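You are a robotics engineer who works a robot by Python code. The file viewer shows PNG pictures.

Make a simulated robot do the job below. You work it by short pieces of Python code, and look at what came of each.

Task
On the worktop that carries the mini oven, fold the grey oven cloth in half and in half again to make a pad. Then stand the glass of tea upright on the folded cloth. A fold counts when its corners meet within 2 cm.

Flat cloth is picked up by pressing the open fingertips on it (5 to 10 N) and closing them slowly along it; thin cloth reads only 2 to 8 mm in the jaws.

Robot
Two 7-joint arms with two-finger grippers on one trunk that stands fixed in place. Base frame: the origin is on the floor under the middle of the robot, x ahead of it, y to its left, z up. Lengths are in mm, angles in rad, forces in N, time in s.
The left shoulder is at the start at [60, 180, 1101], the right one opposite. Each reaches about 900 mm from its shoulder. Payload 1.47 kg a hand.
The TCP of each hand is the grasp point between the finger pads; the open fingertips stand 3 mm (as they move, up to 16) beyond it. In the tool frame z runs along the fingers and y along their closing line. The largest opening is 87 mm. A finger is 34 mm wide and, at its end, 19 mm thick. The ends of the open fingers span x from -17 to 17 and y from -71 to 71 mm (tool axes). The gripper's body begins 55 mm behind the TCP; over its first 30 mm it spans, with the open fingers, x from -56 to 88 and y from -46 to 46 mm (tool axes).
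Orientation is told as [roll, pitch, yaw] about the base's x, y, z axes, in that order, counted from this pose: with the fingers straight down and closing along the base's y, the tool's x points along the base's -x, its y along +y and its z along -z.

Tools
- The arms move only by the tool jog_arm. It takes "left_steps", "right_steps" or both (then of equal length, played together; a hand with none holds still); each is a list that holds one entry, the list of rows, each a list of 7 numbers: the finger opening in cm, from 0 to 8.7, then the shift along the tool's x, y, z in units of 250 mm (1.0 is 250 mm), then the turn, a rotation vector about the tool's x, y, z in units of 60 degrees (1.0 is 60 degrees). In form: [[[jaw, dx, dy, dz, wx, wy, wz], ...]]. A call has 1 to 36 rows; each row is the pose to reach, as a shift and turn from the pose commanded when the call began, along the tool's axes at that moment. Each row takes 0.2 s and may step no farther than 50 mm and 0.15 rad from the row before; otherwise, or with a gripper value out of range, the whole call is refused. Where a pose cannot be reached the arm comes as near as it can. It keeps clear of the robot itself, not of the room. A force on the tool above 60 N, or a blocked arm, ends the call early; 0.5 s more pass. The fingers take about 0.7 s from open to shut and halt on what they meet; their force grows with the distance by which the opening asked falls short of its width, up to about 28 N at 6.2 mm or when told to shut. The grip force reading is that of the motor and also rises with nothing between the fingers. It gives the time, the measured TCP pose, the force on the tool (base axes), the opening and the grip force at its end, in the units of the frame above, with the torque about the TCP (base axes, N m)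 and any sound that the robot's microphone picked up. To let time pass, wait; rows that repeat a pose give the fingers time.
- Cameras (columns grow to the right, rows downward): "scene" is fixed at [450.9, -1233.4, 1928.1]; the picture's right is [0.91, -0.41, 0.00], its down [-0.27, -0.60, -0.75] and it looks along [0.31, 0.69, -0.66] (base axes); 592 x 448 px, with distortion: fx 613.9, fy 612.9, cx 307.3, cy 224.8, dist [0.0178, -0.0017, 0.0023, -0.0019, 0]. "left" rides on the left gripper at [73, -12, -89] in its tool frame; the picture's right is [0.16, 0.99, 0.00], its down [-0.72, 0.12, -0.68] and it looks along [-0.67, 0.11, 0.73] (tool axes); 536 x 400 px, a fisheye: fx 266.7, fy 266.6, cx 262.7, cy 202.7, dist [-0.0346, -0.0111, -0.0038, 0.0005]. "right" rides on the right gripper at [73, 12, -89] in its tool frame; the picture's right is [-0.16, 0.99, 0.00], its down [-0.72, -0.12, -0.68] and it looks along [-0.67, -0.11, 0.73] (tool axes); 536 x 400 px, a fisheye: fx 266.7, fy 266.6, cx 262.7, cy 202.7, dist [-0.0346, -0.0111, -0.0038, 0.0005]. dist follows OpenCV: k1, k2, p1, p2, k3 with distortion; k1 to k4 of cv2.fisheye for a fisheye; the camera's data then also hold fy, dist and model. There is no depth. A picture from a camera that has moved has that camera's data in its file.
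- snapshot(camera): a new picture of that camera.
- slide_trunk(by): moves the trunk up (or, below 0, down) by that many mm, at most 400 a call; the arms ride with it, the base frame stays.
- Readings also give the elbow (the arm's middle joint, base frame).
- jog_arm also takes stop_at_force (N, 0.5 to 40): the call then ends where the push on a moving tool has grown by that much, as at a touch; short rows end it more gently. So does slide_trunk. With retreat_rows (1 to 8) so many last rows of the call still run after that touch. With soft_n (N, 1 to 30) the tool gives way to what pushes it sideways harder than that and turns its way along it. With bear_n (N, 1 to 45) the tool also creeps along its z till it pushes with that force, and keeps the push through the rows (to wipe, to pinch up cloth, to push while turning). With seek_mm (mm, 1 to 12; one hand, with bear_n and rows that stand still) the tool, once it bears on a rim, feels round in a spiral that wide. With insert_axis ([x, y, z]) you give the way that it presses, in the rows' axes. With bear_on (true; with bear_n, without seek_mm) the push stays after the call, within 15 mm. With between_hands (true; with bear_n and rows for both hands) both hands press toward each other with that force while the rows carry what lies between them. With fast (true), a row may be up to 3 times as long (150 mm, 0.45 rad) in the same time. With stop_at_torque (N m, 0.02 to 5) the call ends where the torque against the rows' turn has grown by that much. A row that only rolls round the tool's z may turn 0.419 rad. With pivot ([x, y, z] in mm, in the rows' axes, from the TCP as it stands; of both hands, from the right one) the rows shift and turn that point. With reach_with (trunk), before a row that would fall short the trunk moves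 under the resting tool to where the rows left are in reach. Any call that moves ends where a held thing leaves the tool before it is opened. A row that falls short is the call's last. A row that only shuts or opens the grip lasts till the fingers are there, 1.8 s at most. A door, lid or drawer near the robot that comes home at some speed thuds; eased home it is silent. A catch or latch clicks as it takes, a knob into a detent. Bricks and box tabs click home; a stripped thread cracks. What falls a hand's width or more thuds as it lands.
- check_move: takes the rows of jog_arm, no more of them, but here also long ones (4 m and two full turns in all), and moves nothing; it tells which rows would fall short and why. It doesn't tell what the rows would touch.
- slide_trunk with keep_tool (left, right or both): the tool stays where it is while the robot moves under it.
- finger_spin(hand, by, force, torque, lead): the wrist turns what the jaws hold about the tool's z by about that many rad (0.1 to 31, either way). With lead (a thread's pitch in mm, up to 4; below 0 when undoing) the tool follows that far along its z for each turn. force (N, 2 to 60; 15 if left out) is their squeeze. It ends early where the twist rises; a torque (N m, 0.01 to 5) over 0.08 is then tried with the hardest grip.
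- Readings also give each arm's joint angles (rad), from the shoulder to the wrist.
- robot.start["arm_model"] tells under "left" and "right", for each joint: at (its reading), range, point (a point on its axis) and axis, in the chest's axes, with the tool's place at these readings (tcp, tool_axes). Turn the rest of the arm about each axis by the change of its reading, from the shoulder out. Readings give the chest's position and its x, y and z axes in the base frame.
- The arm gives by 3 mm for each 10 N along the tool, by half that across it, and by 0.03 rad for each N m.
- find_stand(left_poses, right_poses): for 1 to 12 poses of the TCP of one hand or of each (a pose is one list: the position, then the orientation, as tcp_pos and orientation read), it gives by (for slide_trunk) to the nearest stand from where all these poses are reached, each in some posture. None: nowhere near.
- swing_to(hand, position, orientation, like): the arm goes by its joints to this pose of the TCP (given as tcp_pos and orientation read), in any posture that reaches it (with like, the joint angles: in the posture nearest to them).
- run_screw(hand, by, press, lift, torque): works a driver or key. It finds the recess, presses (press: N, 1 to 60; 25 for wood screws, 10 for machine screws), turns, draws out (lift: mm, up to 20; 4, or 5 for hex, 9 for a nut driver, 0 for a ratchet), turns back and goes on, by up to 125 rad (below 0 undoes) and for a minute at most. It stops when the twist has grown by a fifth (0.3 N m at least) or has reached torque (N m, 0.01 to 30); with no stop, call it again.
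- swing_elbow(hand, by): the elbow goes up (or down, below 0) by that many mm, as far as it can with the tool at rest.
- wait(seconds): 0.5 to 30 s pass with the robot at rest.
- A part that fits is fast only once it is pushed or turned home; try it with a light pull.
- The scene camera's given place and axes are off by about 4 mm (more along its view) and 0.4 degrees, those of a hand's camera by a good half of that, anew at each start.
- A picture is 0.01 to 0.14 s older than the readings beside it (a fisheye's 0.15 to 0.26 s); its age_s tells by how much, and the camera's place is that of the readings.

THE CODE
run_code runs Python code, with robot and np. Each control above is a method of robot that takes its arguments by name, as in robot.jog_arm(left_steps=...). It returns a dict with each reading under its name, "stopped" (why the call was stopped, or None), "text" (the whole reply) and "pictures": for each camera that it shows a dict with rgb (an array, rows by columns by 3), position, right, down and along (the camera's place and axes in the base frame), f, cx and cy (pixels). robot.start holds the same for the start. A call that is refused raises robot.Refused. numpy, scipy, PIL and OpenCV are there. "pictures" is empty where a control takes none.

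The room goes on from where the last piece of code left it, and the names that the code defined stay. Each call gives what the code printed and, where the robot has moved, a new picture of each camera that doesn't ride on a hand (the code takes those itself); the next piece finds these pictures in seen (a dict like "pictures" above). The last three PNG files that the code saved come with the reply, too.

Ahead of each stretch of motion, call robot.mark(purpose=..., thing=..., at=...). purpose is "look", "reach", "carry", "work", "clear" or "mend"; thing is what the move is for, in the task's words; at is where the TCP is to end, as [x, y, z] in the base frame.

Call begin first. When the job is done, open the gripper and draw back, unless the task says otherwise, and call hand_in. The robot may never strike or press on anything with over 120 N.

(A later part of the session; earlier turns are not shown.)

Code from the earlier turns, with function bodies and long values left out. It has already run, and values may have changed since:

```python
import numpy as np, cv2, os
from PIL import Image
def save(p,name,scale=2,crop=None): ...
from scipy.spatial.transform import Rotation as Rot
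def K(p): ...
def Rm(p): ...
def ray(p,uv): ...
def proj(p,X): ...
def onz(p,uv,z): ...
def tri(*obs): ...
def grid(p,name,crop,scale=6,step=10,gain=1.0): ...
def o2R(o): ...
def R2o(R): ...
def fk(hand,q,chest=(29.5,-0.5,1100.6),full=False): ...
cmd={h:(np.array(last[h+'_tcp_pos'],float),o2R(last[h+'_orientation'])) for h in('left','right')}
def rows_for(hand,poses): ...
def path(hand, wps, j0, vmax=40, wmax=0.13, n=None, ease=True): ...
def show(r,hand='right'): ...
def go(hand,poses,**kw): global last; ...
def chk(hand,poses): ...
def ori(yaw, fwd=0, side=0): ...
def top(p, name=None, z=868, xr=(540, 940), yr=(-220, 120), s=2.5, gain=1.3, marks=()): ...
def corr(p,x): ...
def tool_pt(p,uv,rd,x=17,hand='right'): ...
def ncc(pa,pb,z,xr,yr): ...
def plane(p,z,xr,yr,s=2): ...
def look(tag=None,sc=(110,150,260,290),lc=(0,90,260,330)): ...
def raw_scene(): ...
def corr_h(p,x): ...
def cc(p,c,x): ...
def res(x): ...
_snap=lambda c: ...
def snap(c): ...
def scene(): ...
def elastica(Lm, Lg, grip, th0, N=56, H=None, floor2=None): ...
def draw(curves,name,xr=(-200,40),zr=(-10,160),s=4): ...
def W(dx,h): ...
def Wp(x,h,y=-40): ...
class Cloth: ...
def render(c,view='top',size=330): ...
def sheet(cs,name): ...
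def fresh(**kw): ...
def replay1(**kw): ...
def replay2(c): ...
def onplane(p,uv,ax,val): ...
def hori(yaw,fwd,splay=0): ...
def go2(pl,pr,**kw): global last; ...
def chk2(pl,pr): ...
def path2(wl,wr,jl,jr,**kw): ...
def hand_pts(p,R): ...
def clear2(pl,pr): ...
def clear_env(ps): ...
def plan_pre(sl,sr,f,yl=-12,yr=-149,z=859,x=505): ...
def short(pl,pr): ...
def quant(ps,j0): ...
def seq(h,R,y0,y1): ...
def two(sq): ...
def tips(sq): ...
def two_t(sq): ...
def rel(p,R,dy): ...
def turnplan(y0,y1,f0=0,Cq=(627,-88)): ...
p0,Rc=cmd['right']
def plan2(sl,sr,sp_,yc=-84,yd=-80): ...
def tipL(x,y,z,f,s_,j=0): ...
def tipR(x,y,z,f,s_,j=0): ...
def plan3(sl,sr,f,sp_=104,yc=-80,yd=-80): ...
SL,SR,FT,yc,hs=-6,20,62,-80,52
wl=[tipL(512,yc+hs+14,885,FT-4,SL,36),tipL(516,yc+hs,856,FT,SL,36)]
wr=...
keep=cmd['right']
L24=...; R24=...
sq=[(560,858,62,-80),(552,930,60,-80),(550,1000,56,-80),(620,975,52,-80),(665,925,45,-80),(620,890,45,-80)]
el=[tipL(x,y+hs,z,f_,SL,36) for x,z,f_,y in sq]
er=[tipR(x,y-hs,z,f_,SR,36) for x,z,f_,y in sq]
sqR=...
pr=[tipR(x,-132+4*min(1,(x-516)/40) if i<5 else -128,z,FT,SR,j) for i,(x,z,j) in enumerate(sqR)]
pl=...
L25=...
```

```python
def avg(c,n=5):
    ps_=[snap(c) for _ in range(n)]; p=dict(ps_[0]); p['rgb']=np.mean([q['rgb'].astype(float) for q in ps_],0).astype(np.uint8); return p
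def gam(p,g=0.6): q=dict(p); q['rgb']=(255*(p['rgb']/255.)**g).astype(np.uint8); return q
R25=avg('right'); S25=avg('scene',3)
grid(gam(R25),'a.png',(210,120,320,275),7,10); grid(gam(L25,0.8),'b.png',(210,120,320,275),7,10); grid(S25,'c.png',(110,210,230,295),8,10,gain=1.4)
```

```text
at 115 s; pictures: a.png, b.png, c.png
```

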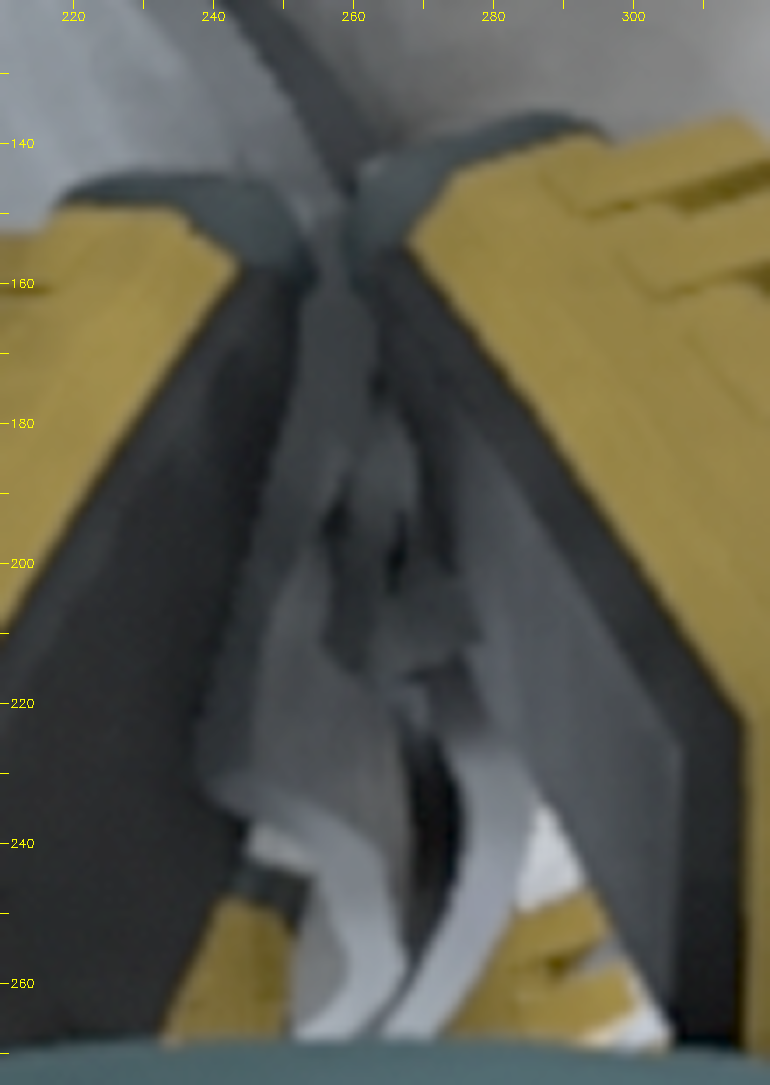

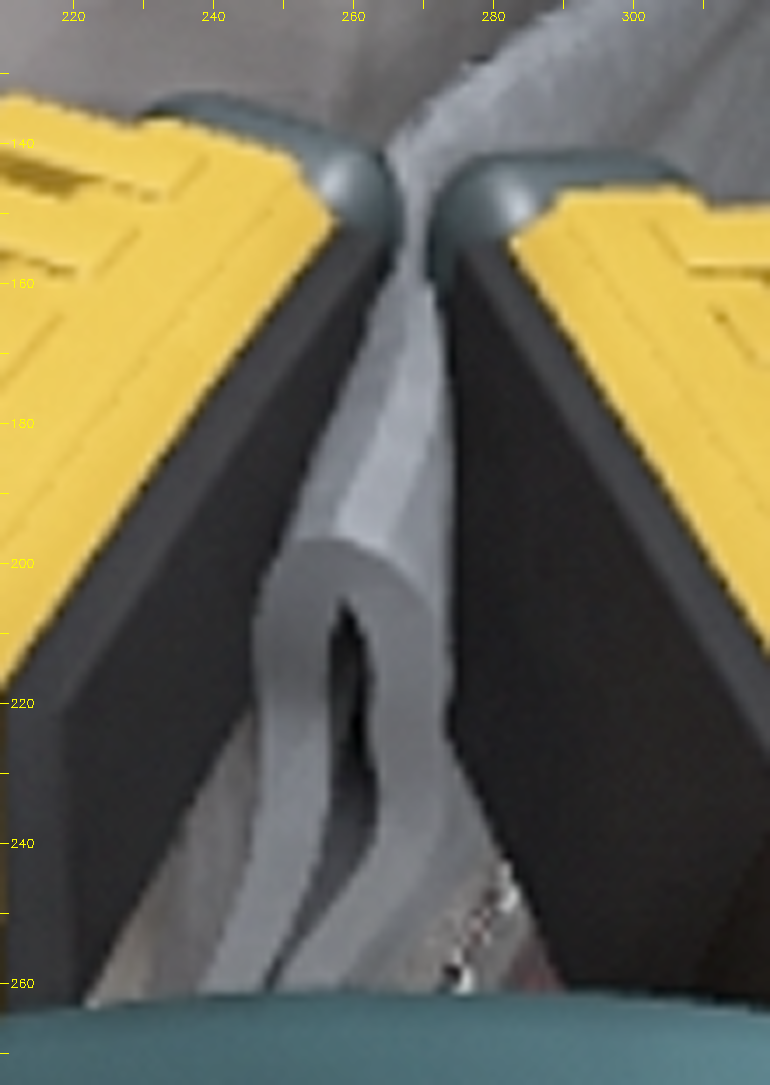

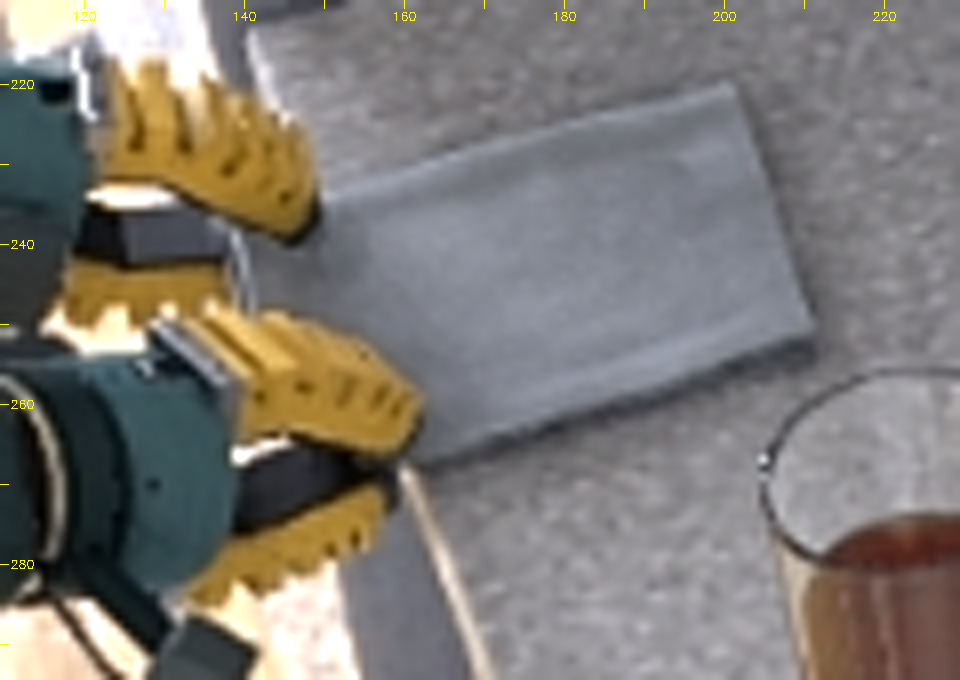

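```python
hs=53.3
def twoT(sq):
    return [tipL(x-dx,y+hs,865+h,f_,SL) for x,h,f_,y,dx in sq],[tipR(x+dx,y-hs,865+h,f_,SR) for x,h,f_,y,dx in sq]
wl,wr=twoT([(555,28,61,-75,0),(545,85,57,-77,0),(540,130,52,-79,0)])
pl,pr=path2(wl,wr,0,0,vmax=20); print(len(pl)); clear_env(pl); clear_env(pr)
if chk2(pl,pr):
    robot.mark(purpose='work',thing='grey oven cloth',at=wr[-1][0].tolist())
    r=go2(pl,pr)
    R26,S26,L26=look(sc=(90,170,230,300),lc=(30,0,330,280))
```

```text
10
fridge,worktop,oven,handle,glass [ 59.  17. 254. 259. 237.]
fridge,worktop,oven,handle,glass [215.  14. 210. 199. 109.]
every row is in reach
stopped None t 117.4 pos [527.4, -24.3, 1003.8] ori [0.906, -0.002, -1.68] F [0.9, -0.3, -0.1] T [-0.02, 0.0, 0.01] gap 0.0 grip 23.9 q [-0.117, 0.695, 0.469, 2.251, -2.232, 0.946, 0.649] elbow [315.1, 222.9, 1359.0] chest [29.4, 0.0, 1101.1]
stopped None t 117.4 pos [529.0, -135.7, 1003.4] ori [-0.903, -0.001, 1.917] F [-0.6, 0.8, 0.9] T [-0.02, -0.01, -0.02] gap 0.2 grip 26.1 q [1.115, 1.548, 1.639, 2.386, -2.3, 1.337, -0.714] elbow [254.4, -474.7, 1003.7] chest [29.4, 0.0, 1101.1]
at 118 s; pictures: scene, a.png, b.png, c.png
```

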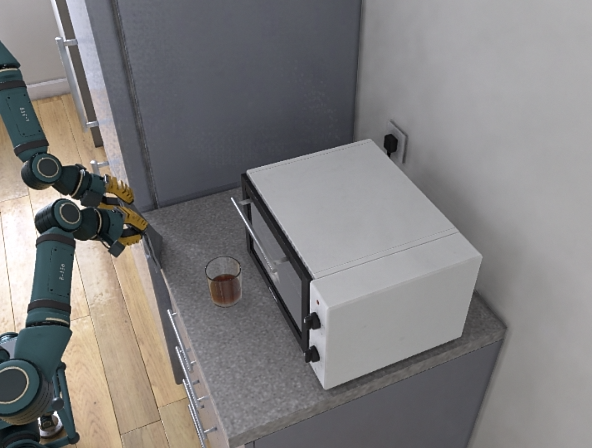

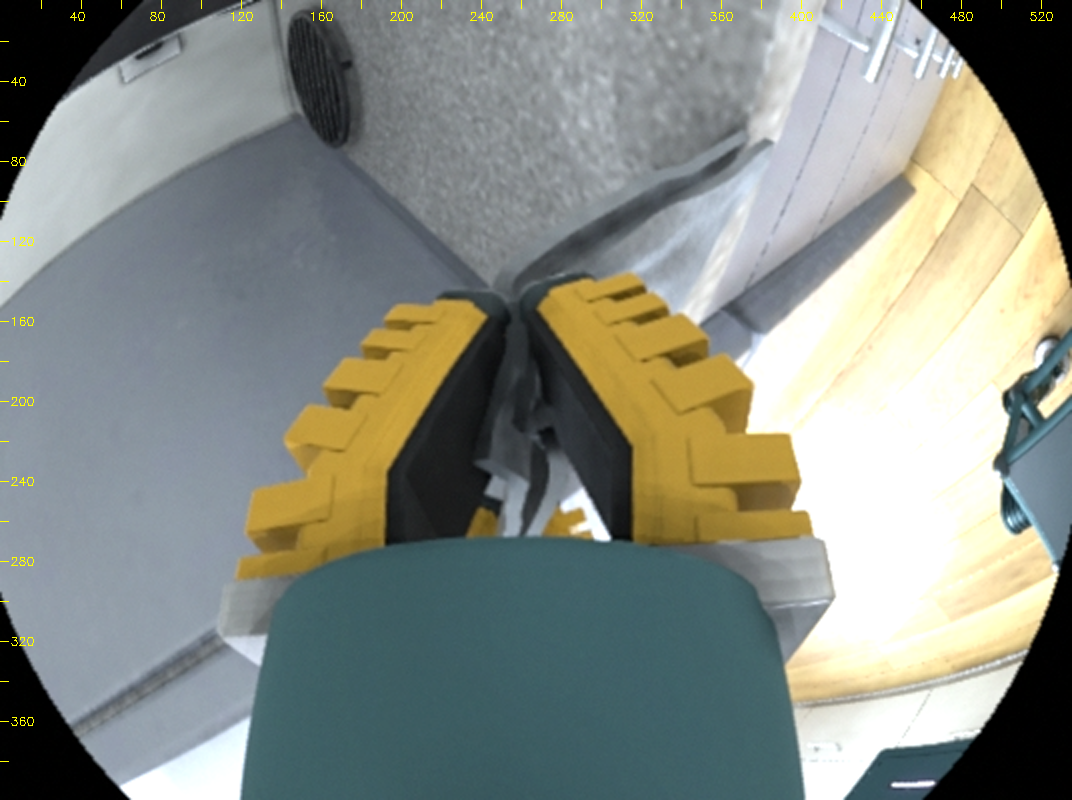

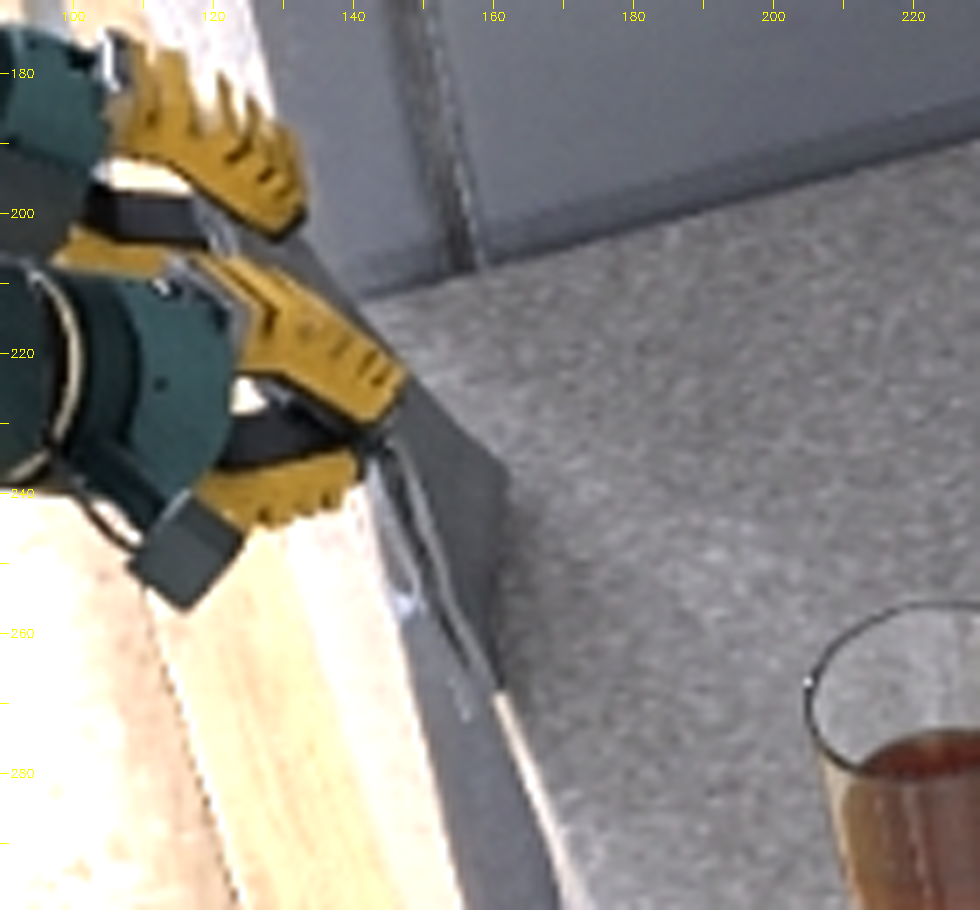

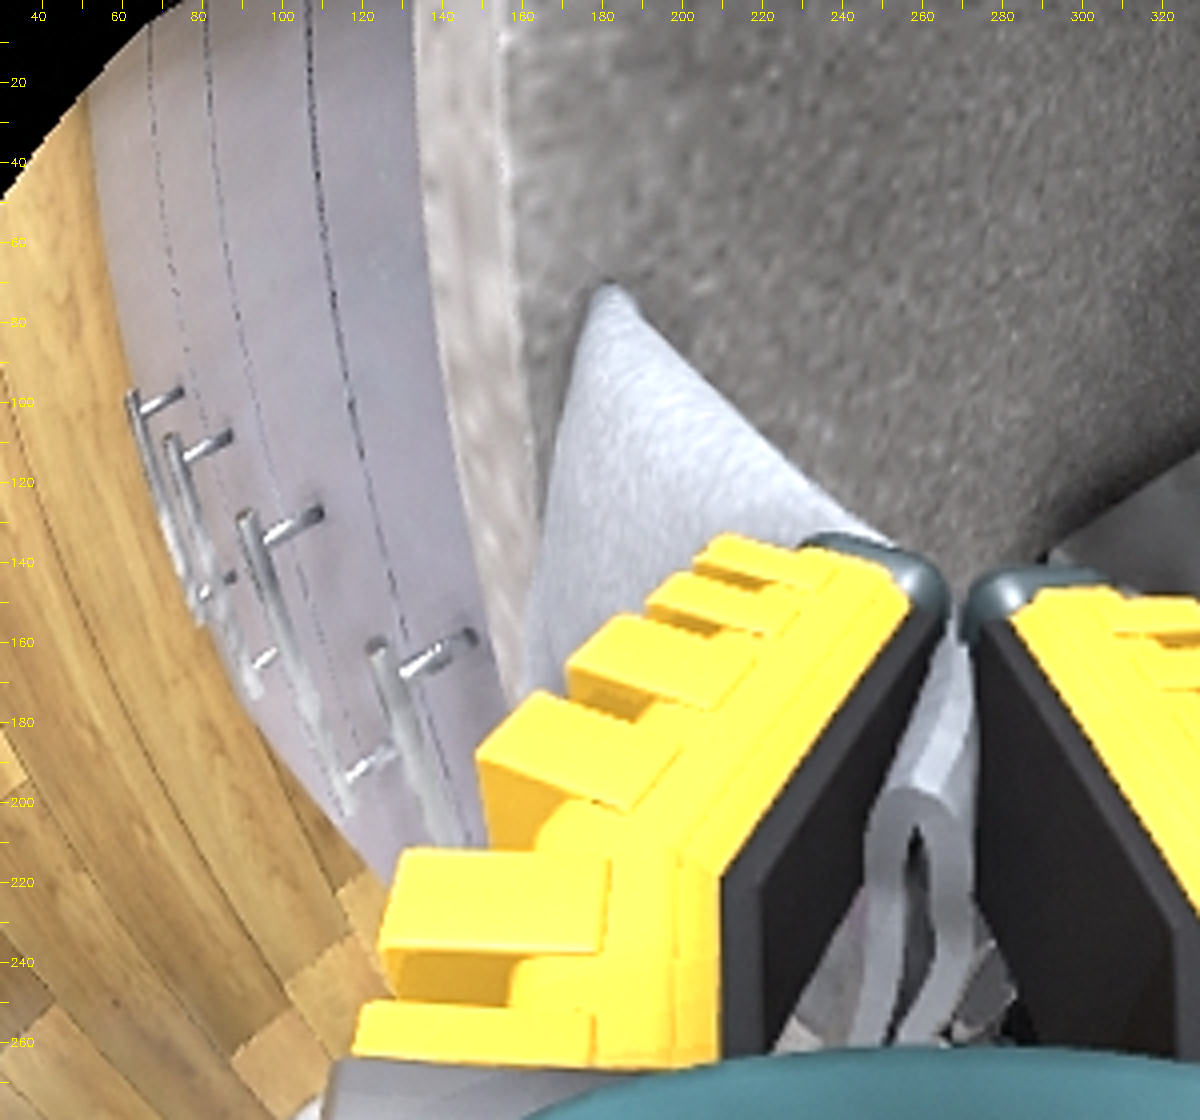

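```python
print('crease end',tri((L26,(182,71)),(S26,(162,238))))
print('right far layer',tri((R26,(370,65)),(S26,(161,268))),'right near layer',tri((R26,(385,72)),(S26,(156,272))))
print('crease profile',[onplane(L26,uv,1,-14).tolist() for uv in [(252,136),(220,109),(190,80)]])
for f2 in (35,25):
  for sl,sr in ((-6,20),):
    sq=[(525,128,42,-79,0),(535,118,f2,-79,0),(580,114,f2,-80,0),(625,100,f2,-80,0),(655,72,f2+5,-80,0),(660,55,40,-80,0),(620,25,45,-80,0)]
    el,er=twoT(sq); print(f2,short(el,er)); clear2(el,er); clear_env(el); clear_env(er)
```

```text
crease end (array([595.1, -26.9, 856.9]), [np.float64(1.2), np.float64(1.2)])
right far layer (array([ 564.3, -146.7,  871. ]), [np.float64(1.3), np.float64(1.3)]) right near layer (array([ 552. , -146.7,  864.4]), [np.float64(0.2), np.float64(0.2)])
crease profile [[538.8, -14.0, 986.1], [546.9, -14.0, 956.4], [563.4, -14.0, 908.7]]
35 every row is in reach
hand-hand [17. 15. 15. 15. 17. 17. 18.]
fridge,worktop,oven,handle,glass [ 21.  15. 172. 188. 178.]
fridge,worktop,oven,handle,glass [199.  15. 105.  89.  29.]
25 every row is in reach
hand-hand [17. 10. 10. 10. 13. 17. 18.]
fridge,worktop,oven,handle,glass [ 21.  15. 170. 179. 178.]
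fridge,worktop,oven,handle,glass [195.  15. 100.  74.  29.]
at 118 s; pictures: scene
```

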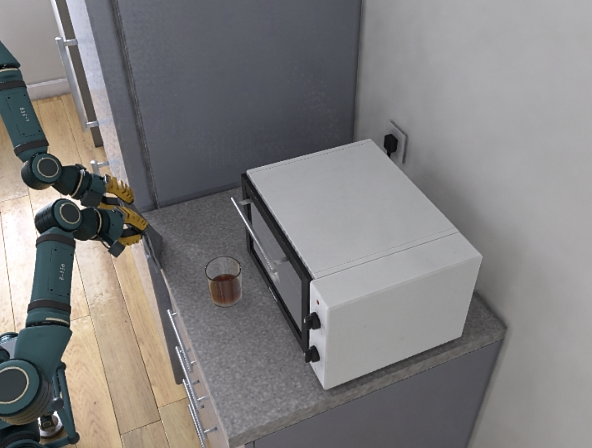

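```python
wl,wr=twoT([(514,127,44,-79,0),(520,117,41,-79,0),(570,115,40,-80,0),(620,113,42,-80,0),(662,106,45,-80,0)])
pl,pr=path2(wl,wr,0,0,vmax=17); print(len(pl)); clear_env(pl); clear_env(pr); clear2(pl,pr)
el,er=twoT([(665,85,48,-80,0),(660,62,50,-80,0),(648,42,52,-80,0),(636,27,50,-80,0)]); clear_env(el); clear_env(er)
if chk2(pl+el,pr+er):
    robot.mark(purpose='work',thing='grey oven cloth',at=wr[-1][0].tolist())
    r=go2(pl,pr)
    R27,S27,L27=look(sc=(110,170,250,300),lc=(30,0,330,280))
```

```text
15
fridge,worktop,oven,handle,glass [ 21.  96. 172. 177. 193.]
fridge,worktop,oven,handle,glass [202.  96. 105.  75.  66.]
hand-hand [20. 20. 18. 17. 17. 17. 17. 17. 17. 17. 17. 18. 18. 18. 18.]
fridge,worktop,oven,handle,glass [ 20.  13. 171. 185. 182.]
fridge,worktop,oven,handle,glass [204.  13. 102.  86.  29.]
every row is in reach
stopped None t 121.4 pos [649.9, -26.6, 981.2] ori [0.778, -0.001, -1.675] F [0.5, -0.2, -0.5] T [0.0, -0.01, 0.0] gap 0.0 grip 24.2 q [-0.098, 0.853, 0.386, 1.796, -1.95, 0.686, 0.201] elbow [353.5, 210.6, 1314.0] chest [30.4, -0.6, 1098.0]
stopped None t 121.4 pos [652.6, -137.3, 979.9] ori [-0.776, -0.003, 1.924] F [0.7, 0.5, -0.1] T [-0.03, -0.02, 0.01] gap 0.2 grip 26.3 q [0.901, 1.541, 1.597, 1.906, -2.175, 1.239, -0.939] elbow [316.1, -429.2, 1018.5] chest [30.4, -0.6, 1098.0]
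at 121 s; pictures: scene, a.png, b.png, c.png
```

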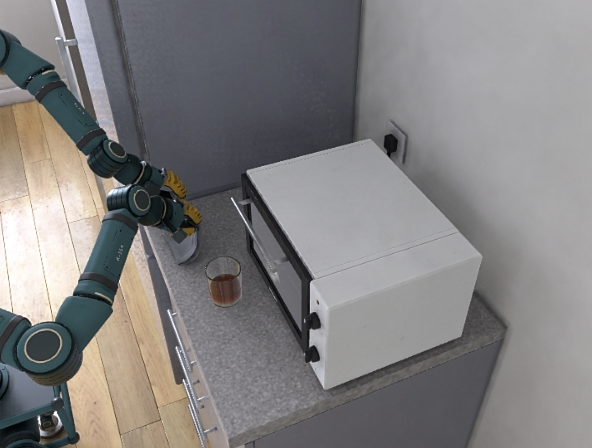

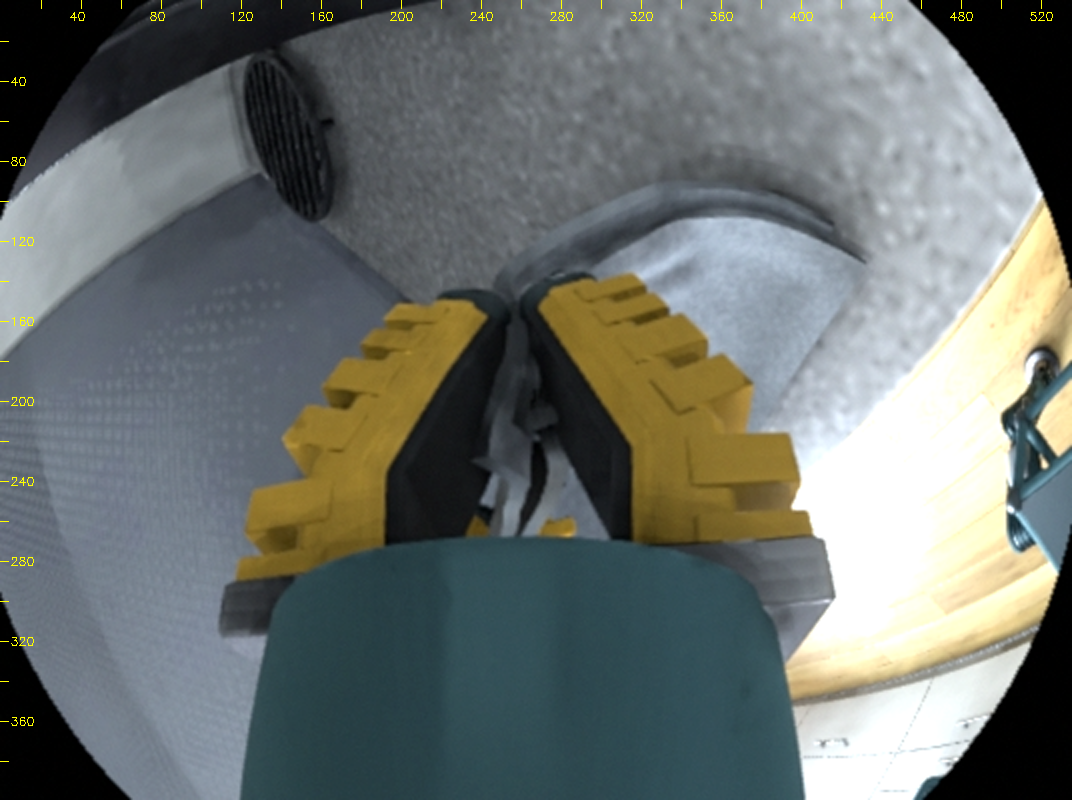

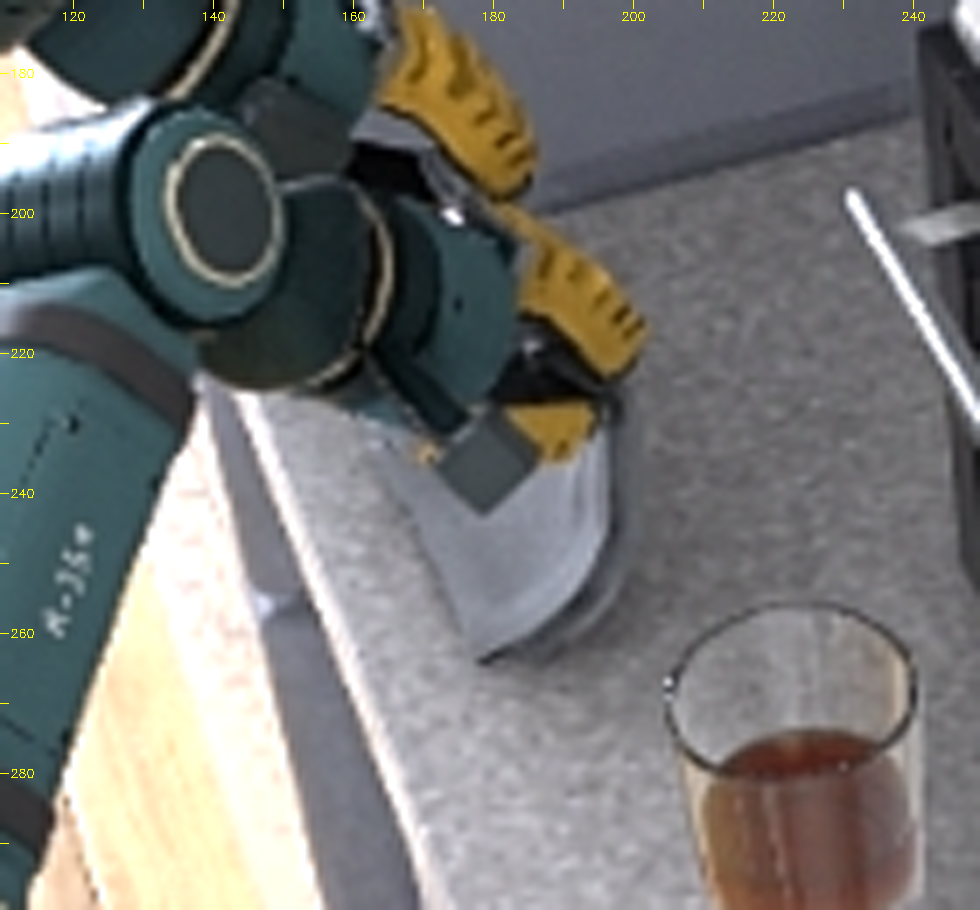

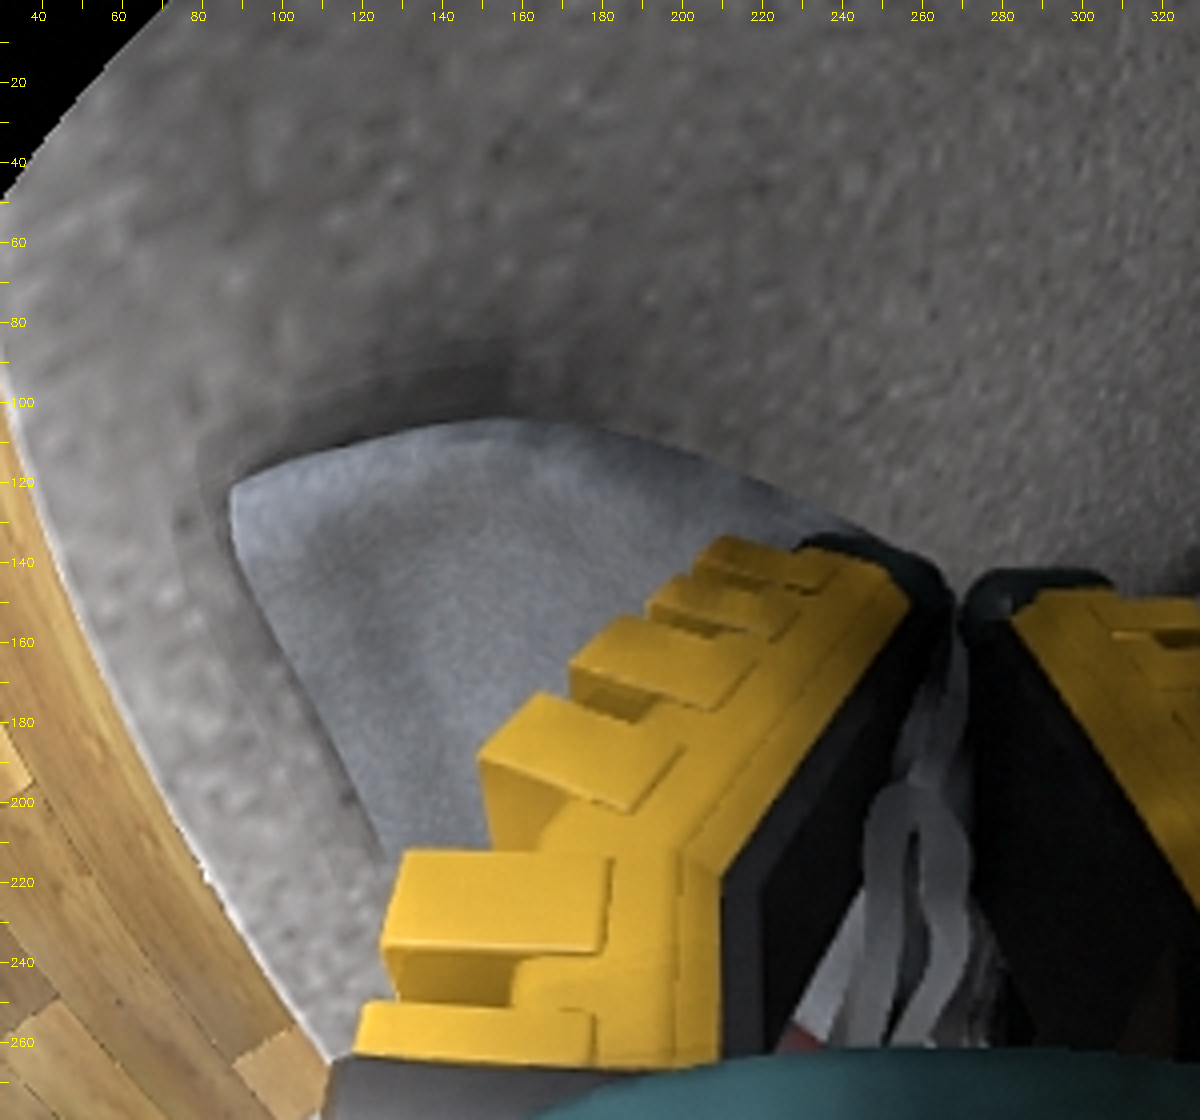

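```python
print('right inner',tri((R27,(433,131)),(S27,(177.5,264))),onz(R27,(433,131),868),'right outer',onz(R27,(416,111),864))
print('left',onz(L27,(87,122),872),onz(L27,(87,122),868),'edge',onz(L27,(95,155),868),onz(L27,(123,210),868))
grid(gam(R27,0.8),'a.png',(230,70,450,230),5,10)
```

```text
right inner (array([ 605.5, -146.6,  868.9]), [np.float64(0.4), np.float64(0.4)]) [ 605.8273 -146.3221  868.    ] right outer [ 622.6877 -148.8511  864.    ]
left [599.2871 -18.5753 872.    ] [599.6051 -20.3238 868.    ] edge [597.9754 -46.8302 868.    ] [ 603.0181 -108.1049  868.    ]
at 121 s; pictures: a.png
```

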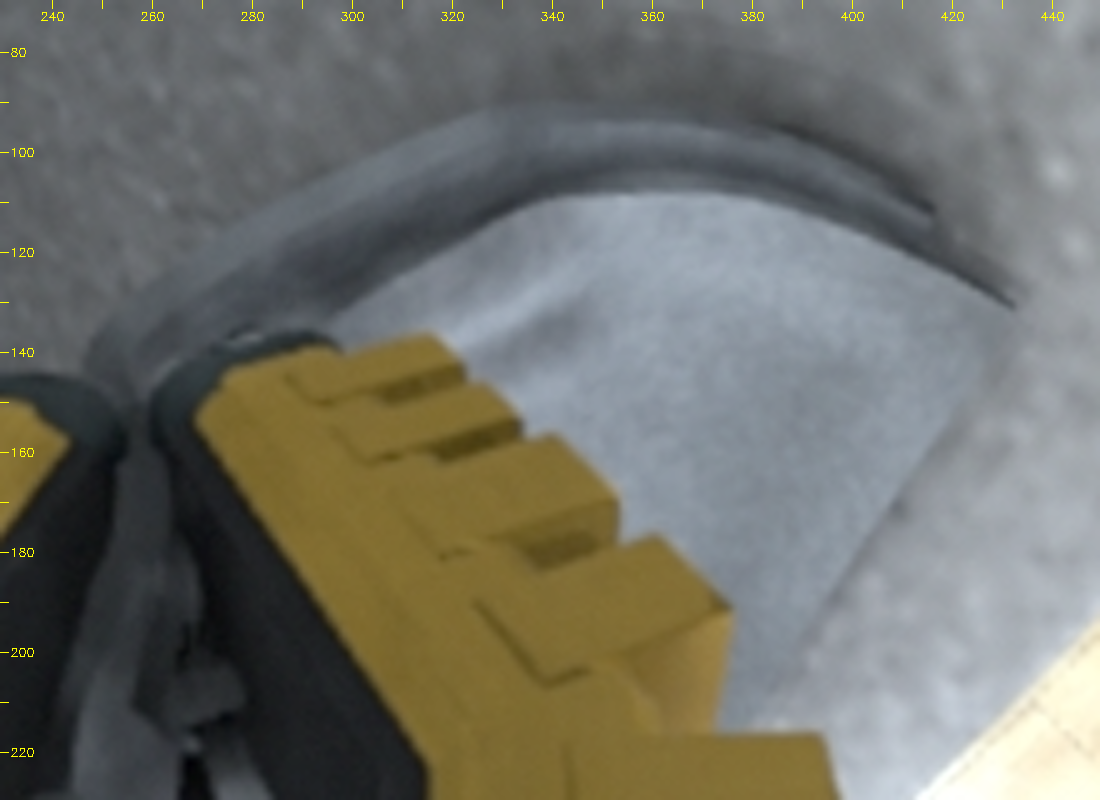

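```python
RL45=hori(-90,45,SL); RR45=hori(90,45,SR)
def rig(sq):
    wl=[];wr=[]
    for x,h,f_,y,dx in sq:
        Q=Rot.from_euler('y',np.radians(45-f_)).as_matrix(); a,b=Q@RL45,Q@RR45
        wl.append((np.array([x-dx,y+hs,865+h])-14*a[:,2],a,0)); wr.append((np.array([x+dx,y-hs,865+h])-14*b[:,2],b,0))
    return wl,wr
for f2,x2 in ((20,660),(10,655),(0,650)):
    wl,wr=rig([(x2-4,116,f2,-80,0),(x2+8,92,f2,-80,0),(x2+8,68,f2+8,-80,0),(x2-5,45,38,-80,0),(x2-18,27,48,-80,0)])
    pl,pr=path2(wl,wr,0,0,vmax=17,wmax=0.12); print(f2,len(pl),short(pl,pr)); clear_env(pl); clear_env(pr)
```

```text
20 14 every row is in reach
fridge,worktop,oven,handle,glass [ 20.  14. 153. 158. 177.]
fridge,worktop,oven,handle,glass [203.  15.  74.  41.  24.]
10 17 every row is in reach
fridge,worktop,oven,handle,glass [ 20.  14. 146. 153. 177.]
fridge,worktop,oven,handle,glass [203.  15.  65.  29.  26.]
0 21 every row is in reach
fridge,worktop,oven,handle,glass [ 20.  14. 140. 148. 176.]
fridge,worktop,oven,handle,glass [203.  15.  57.  19.  27.]
at 121 s; pictures: scene
```

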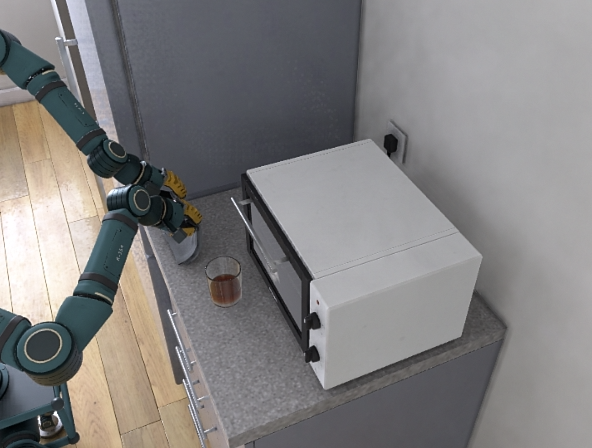

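```python
print(cmd)
R_,S_,L_=look()
```

```text
{'left': (array([652.1547, -25.6652, 980.8995]), array([[ 0.1045,  0.7032,  0.7032],
       [ 0.9945, -0.0739, -0.0739],
       [-0.    ,  0.7071, -0.7071]])), 'right': (array([ 652.6975, -136.6858,  980.8995]), array([[ 0.342 , -0.6645,  0.6645],
       [-0.9397, -0.2418,  0.2418],
       [-0.    , -0.7071, -0.7071]]))}
at 121 s; pictures: a.png, b.png, c.png
```

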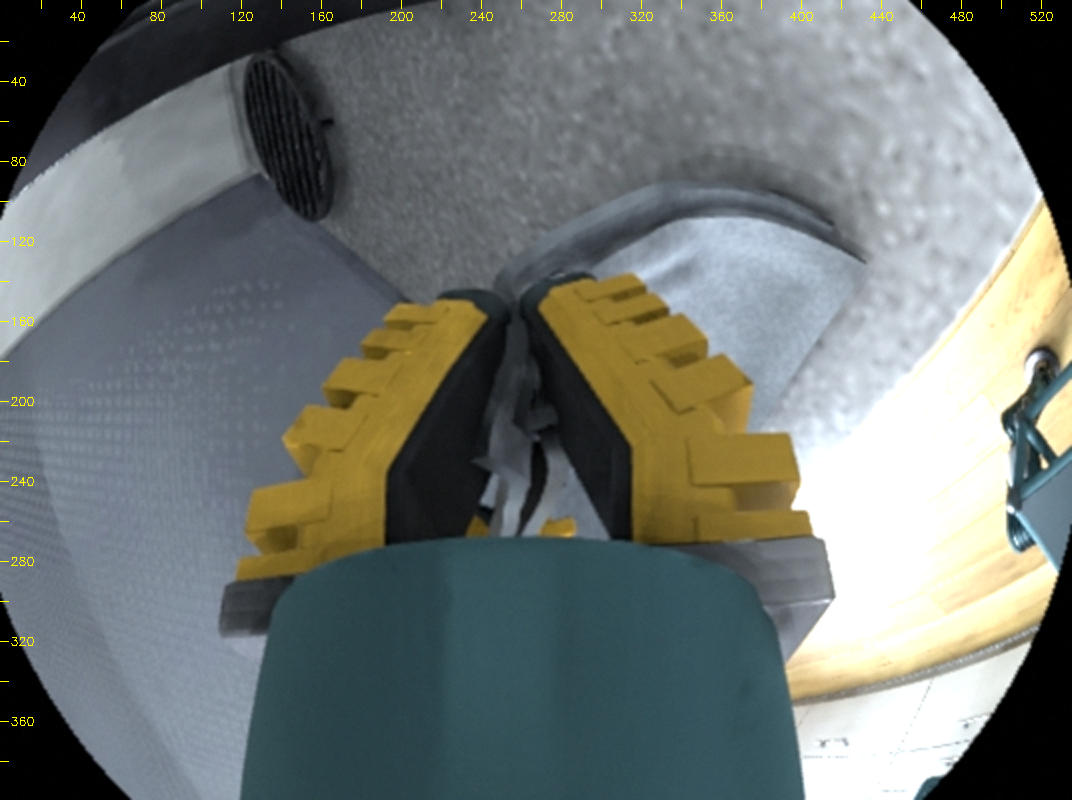

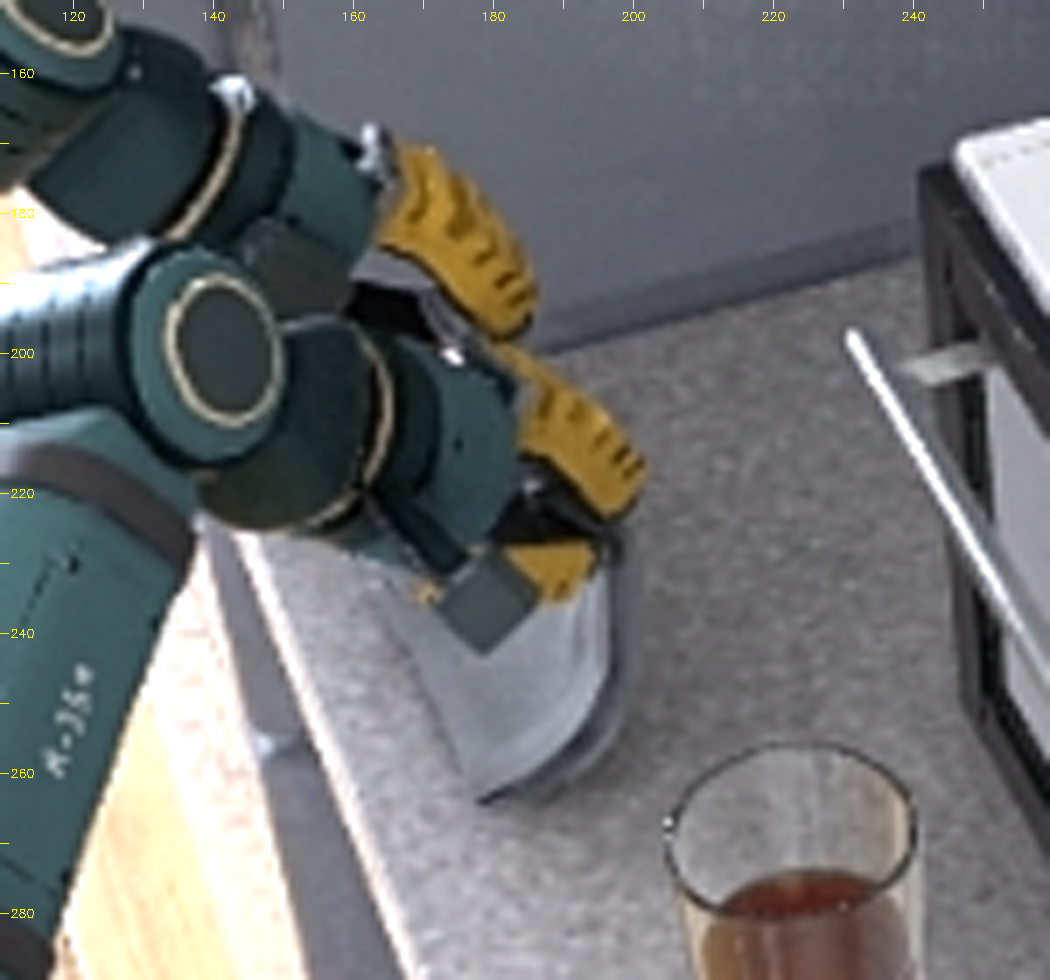

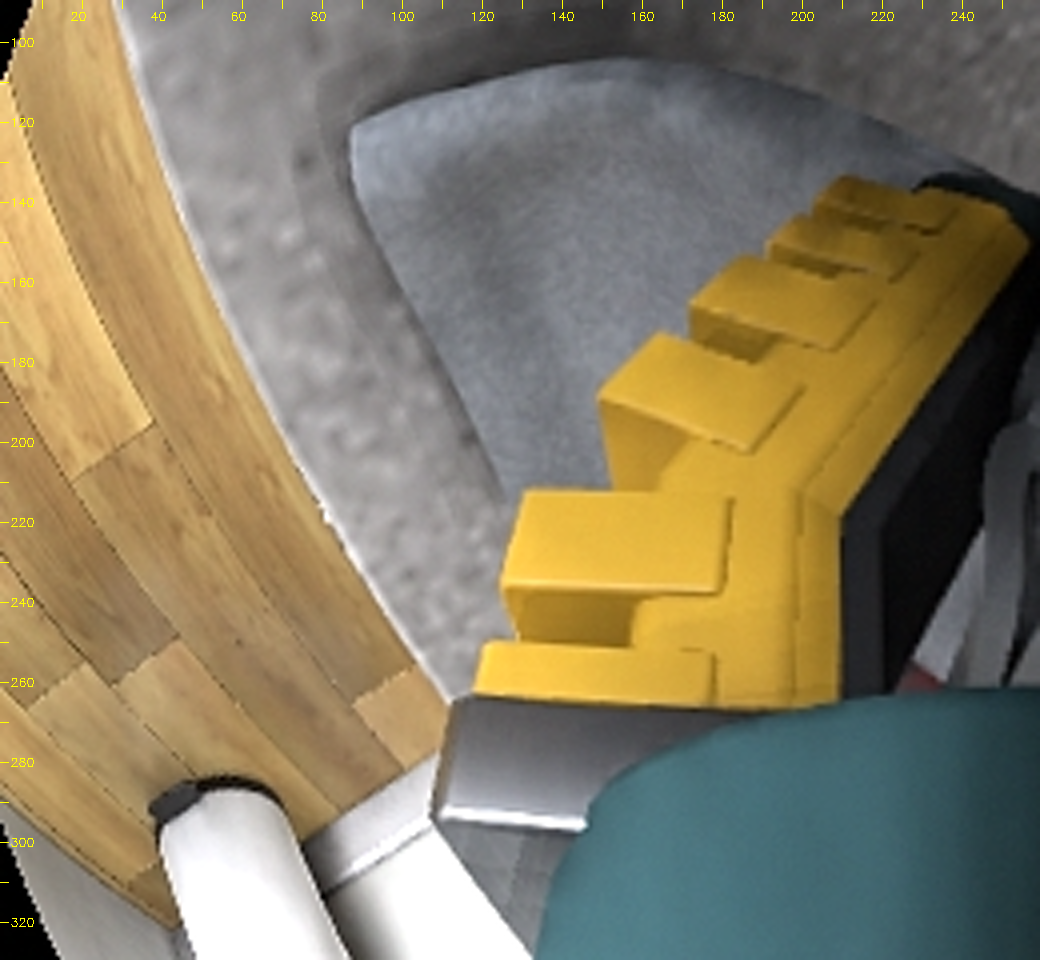

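```python
wl,wr=rig([(651,116,10,-80,0)])
pl,pr=path2(wl,wr,0,0,vmax=17,wmax=0.12)
print(len(pl)); print(short(pl,pr)); clear_env(pl); clear_env(pr); clear2(pl,pr)
robot.mark(purpose='work',thing='grey oven cloth',at=[float(v) for v in pr[-1][0]])
r=go2(pl,pr)
R_,S_,L_=look()
```

```text
8
every row is in reach
fridge,worktop,oven,handle,glass [ 20.  97. 155. 155. 194.]
fridge,worktop,oven,handle,glass [203.  97.  77.  37.  67.]
hand-hand [18. 18. 18. 18. 18. 18. 18. 18.]
stopped stopped in row 8 (left hand): the arm was blocked (forearm on something outside); the commanded pose is now the measured one t 123.5 pos [646.4, -26.5, 993.4] ori [0.223, -0.064, -1.663] F [-0.1, -0.3, 0.4] T [0.0, -0.02, -0.02] gap 0.0 grip 24.2 q [-0.003, 0.974, 0.604, 1.401, -1.016, 1.016, -0.71] elbow [377.5, 221.0, 1276.6] chest [30.7, -0.7, 1099.2]
stopped stopped in row 8 (left hand): the arm was blocked (forearm on something outside); the commanded pose is now the measured one t 123.5 pos [650.3, -136.8, 991.5] ori [-0.247, -0.184, 1.871] F [-0.9, 0.5, -0.8] T [0.01, -0.02, 0.03] gap 0.2 grip 27.5 q [0.691, 1.463, 1.644, 1.515, -1.669, 1.599, -1.058] elbow [361.5, -383.0, 1070.6] chest [30.7, -0.7, 1099.2]
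['the left forearm leant on something, up to 15 N', 'stops so far: 1', 'stopped in row 8 (left hand): the arm was blocked (forearm on something outside); the commanded pose is now the measured one']
at 126 s; pictures: scene, a.png, b.png, c.png
```

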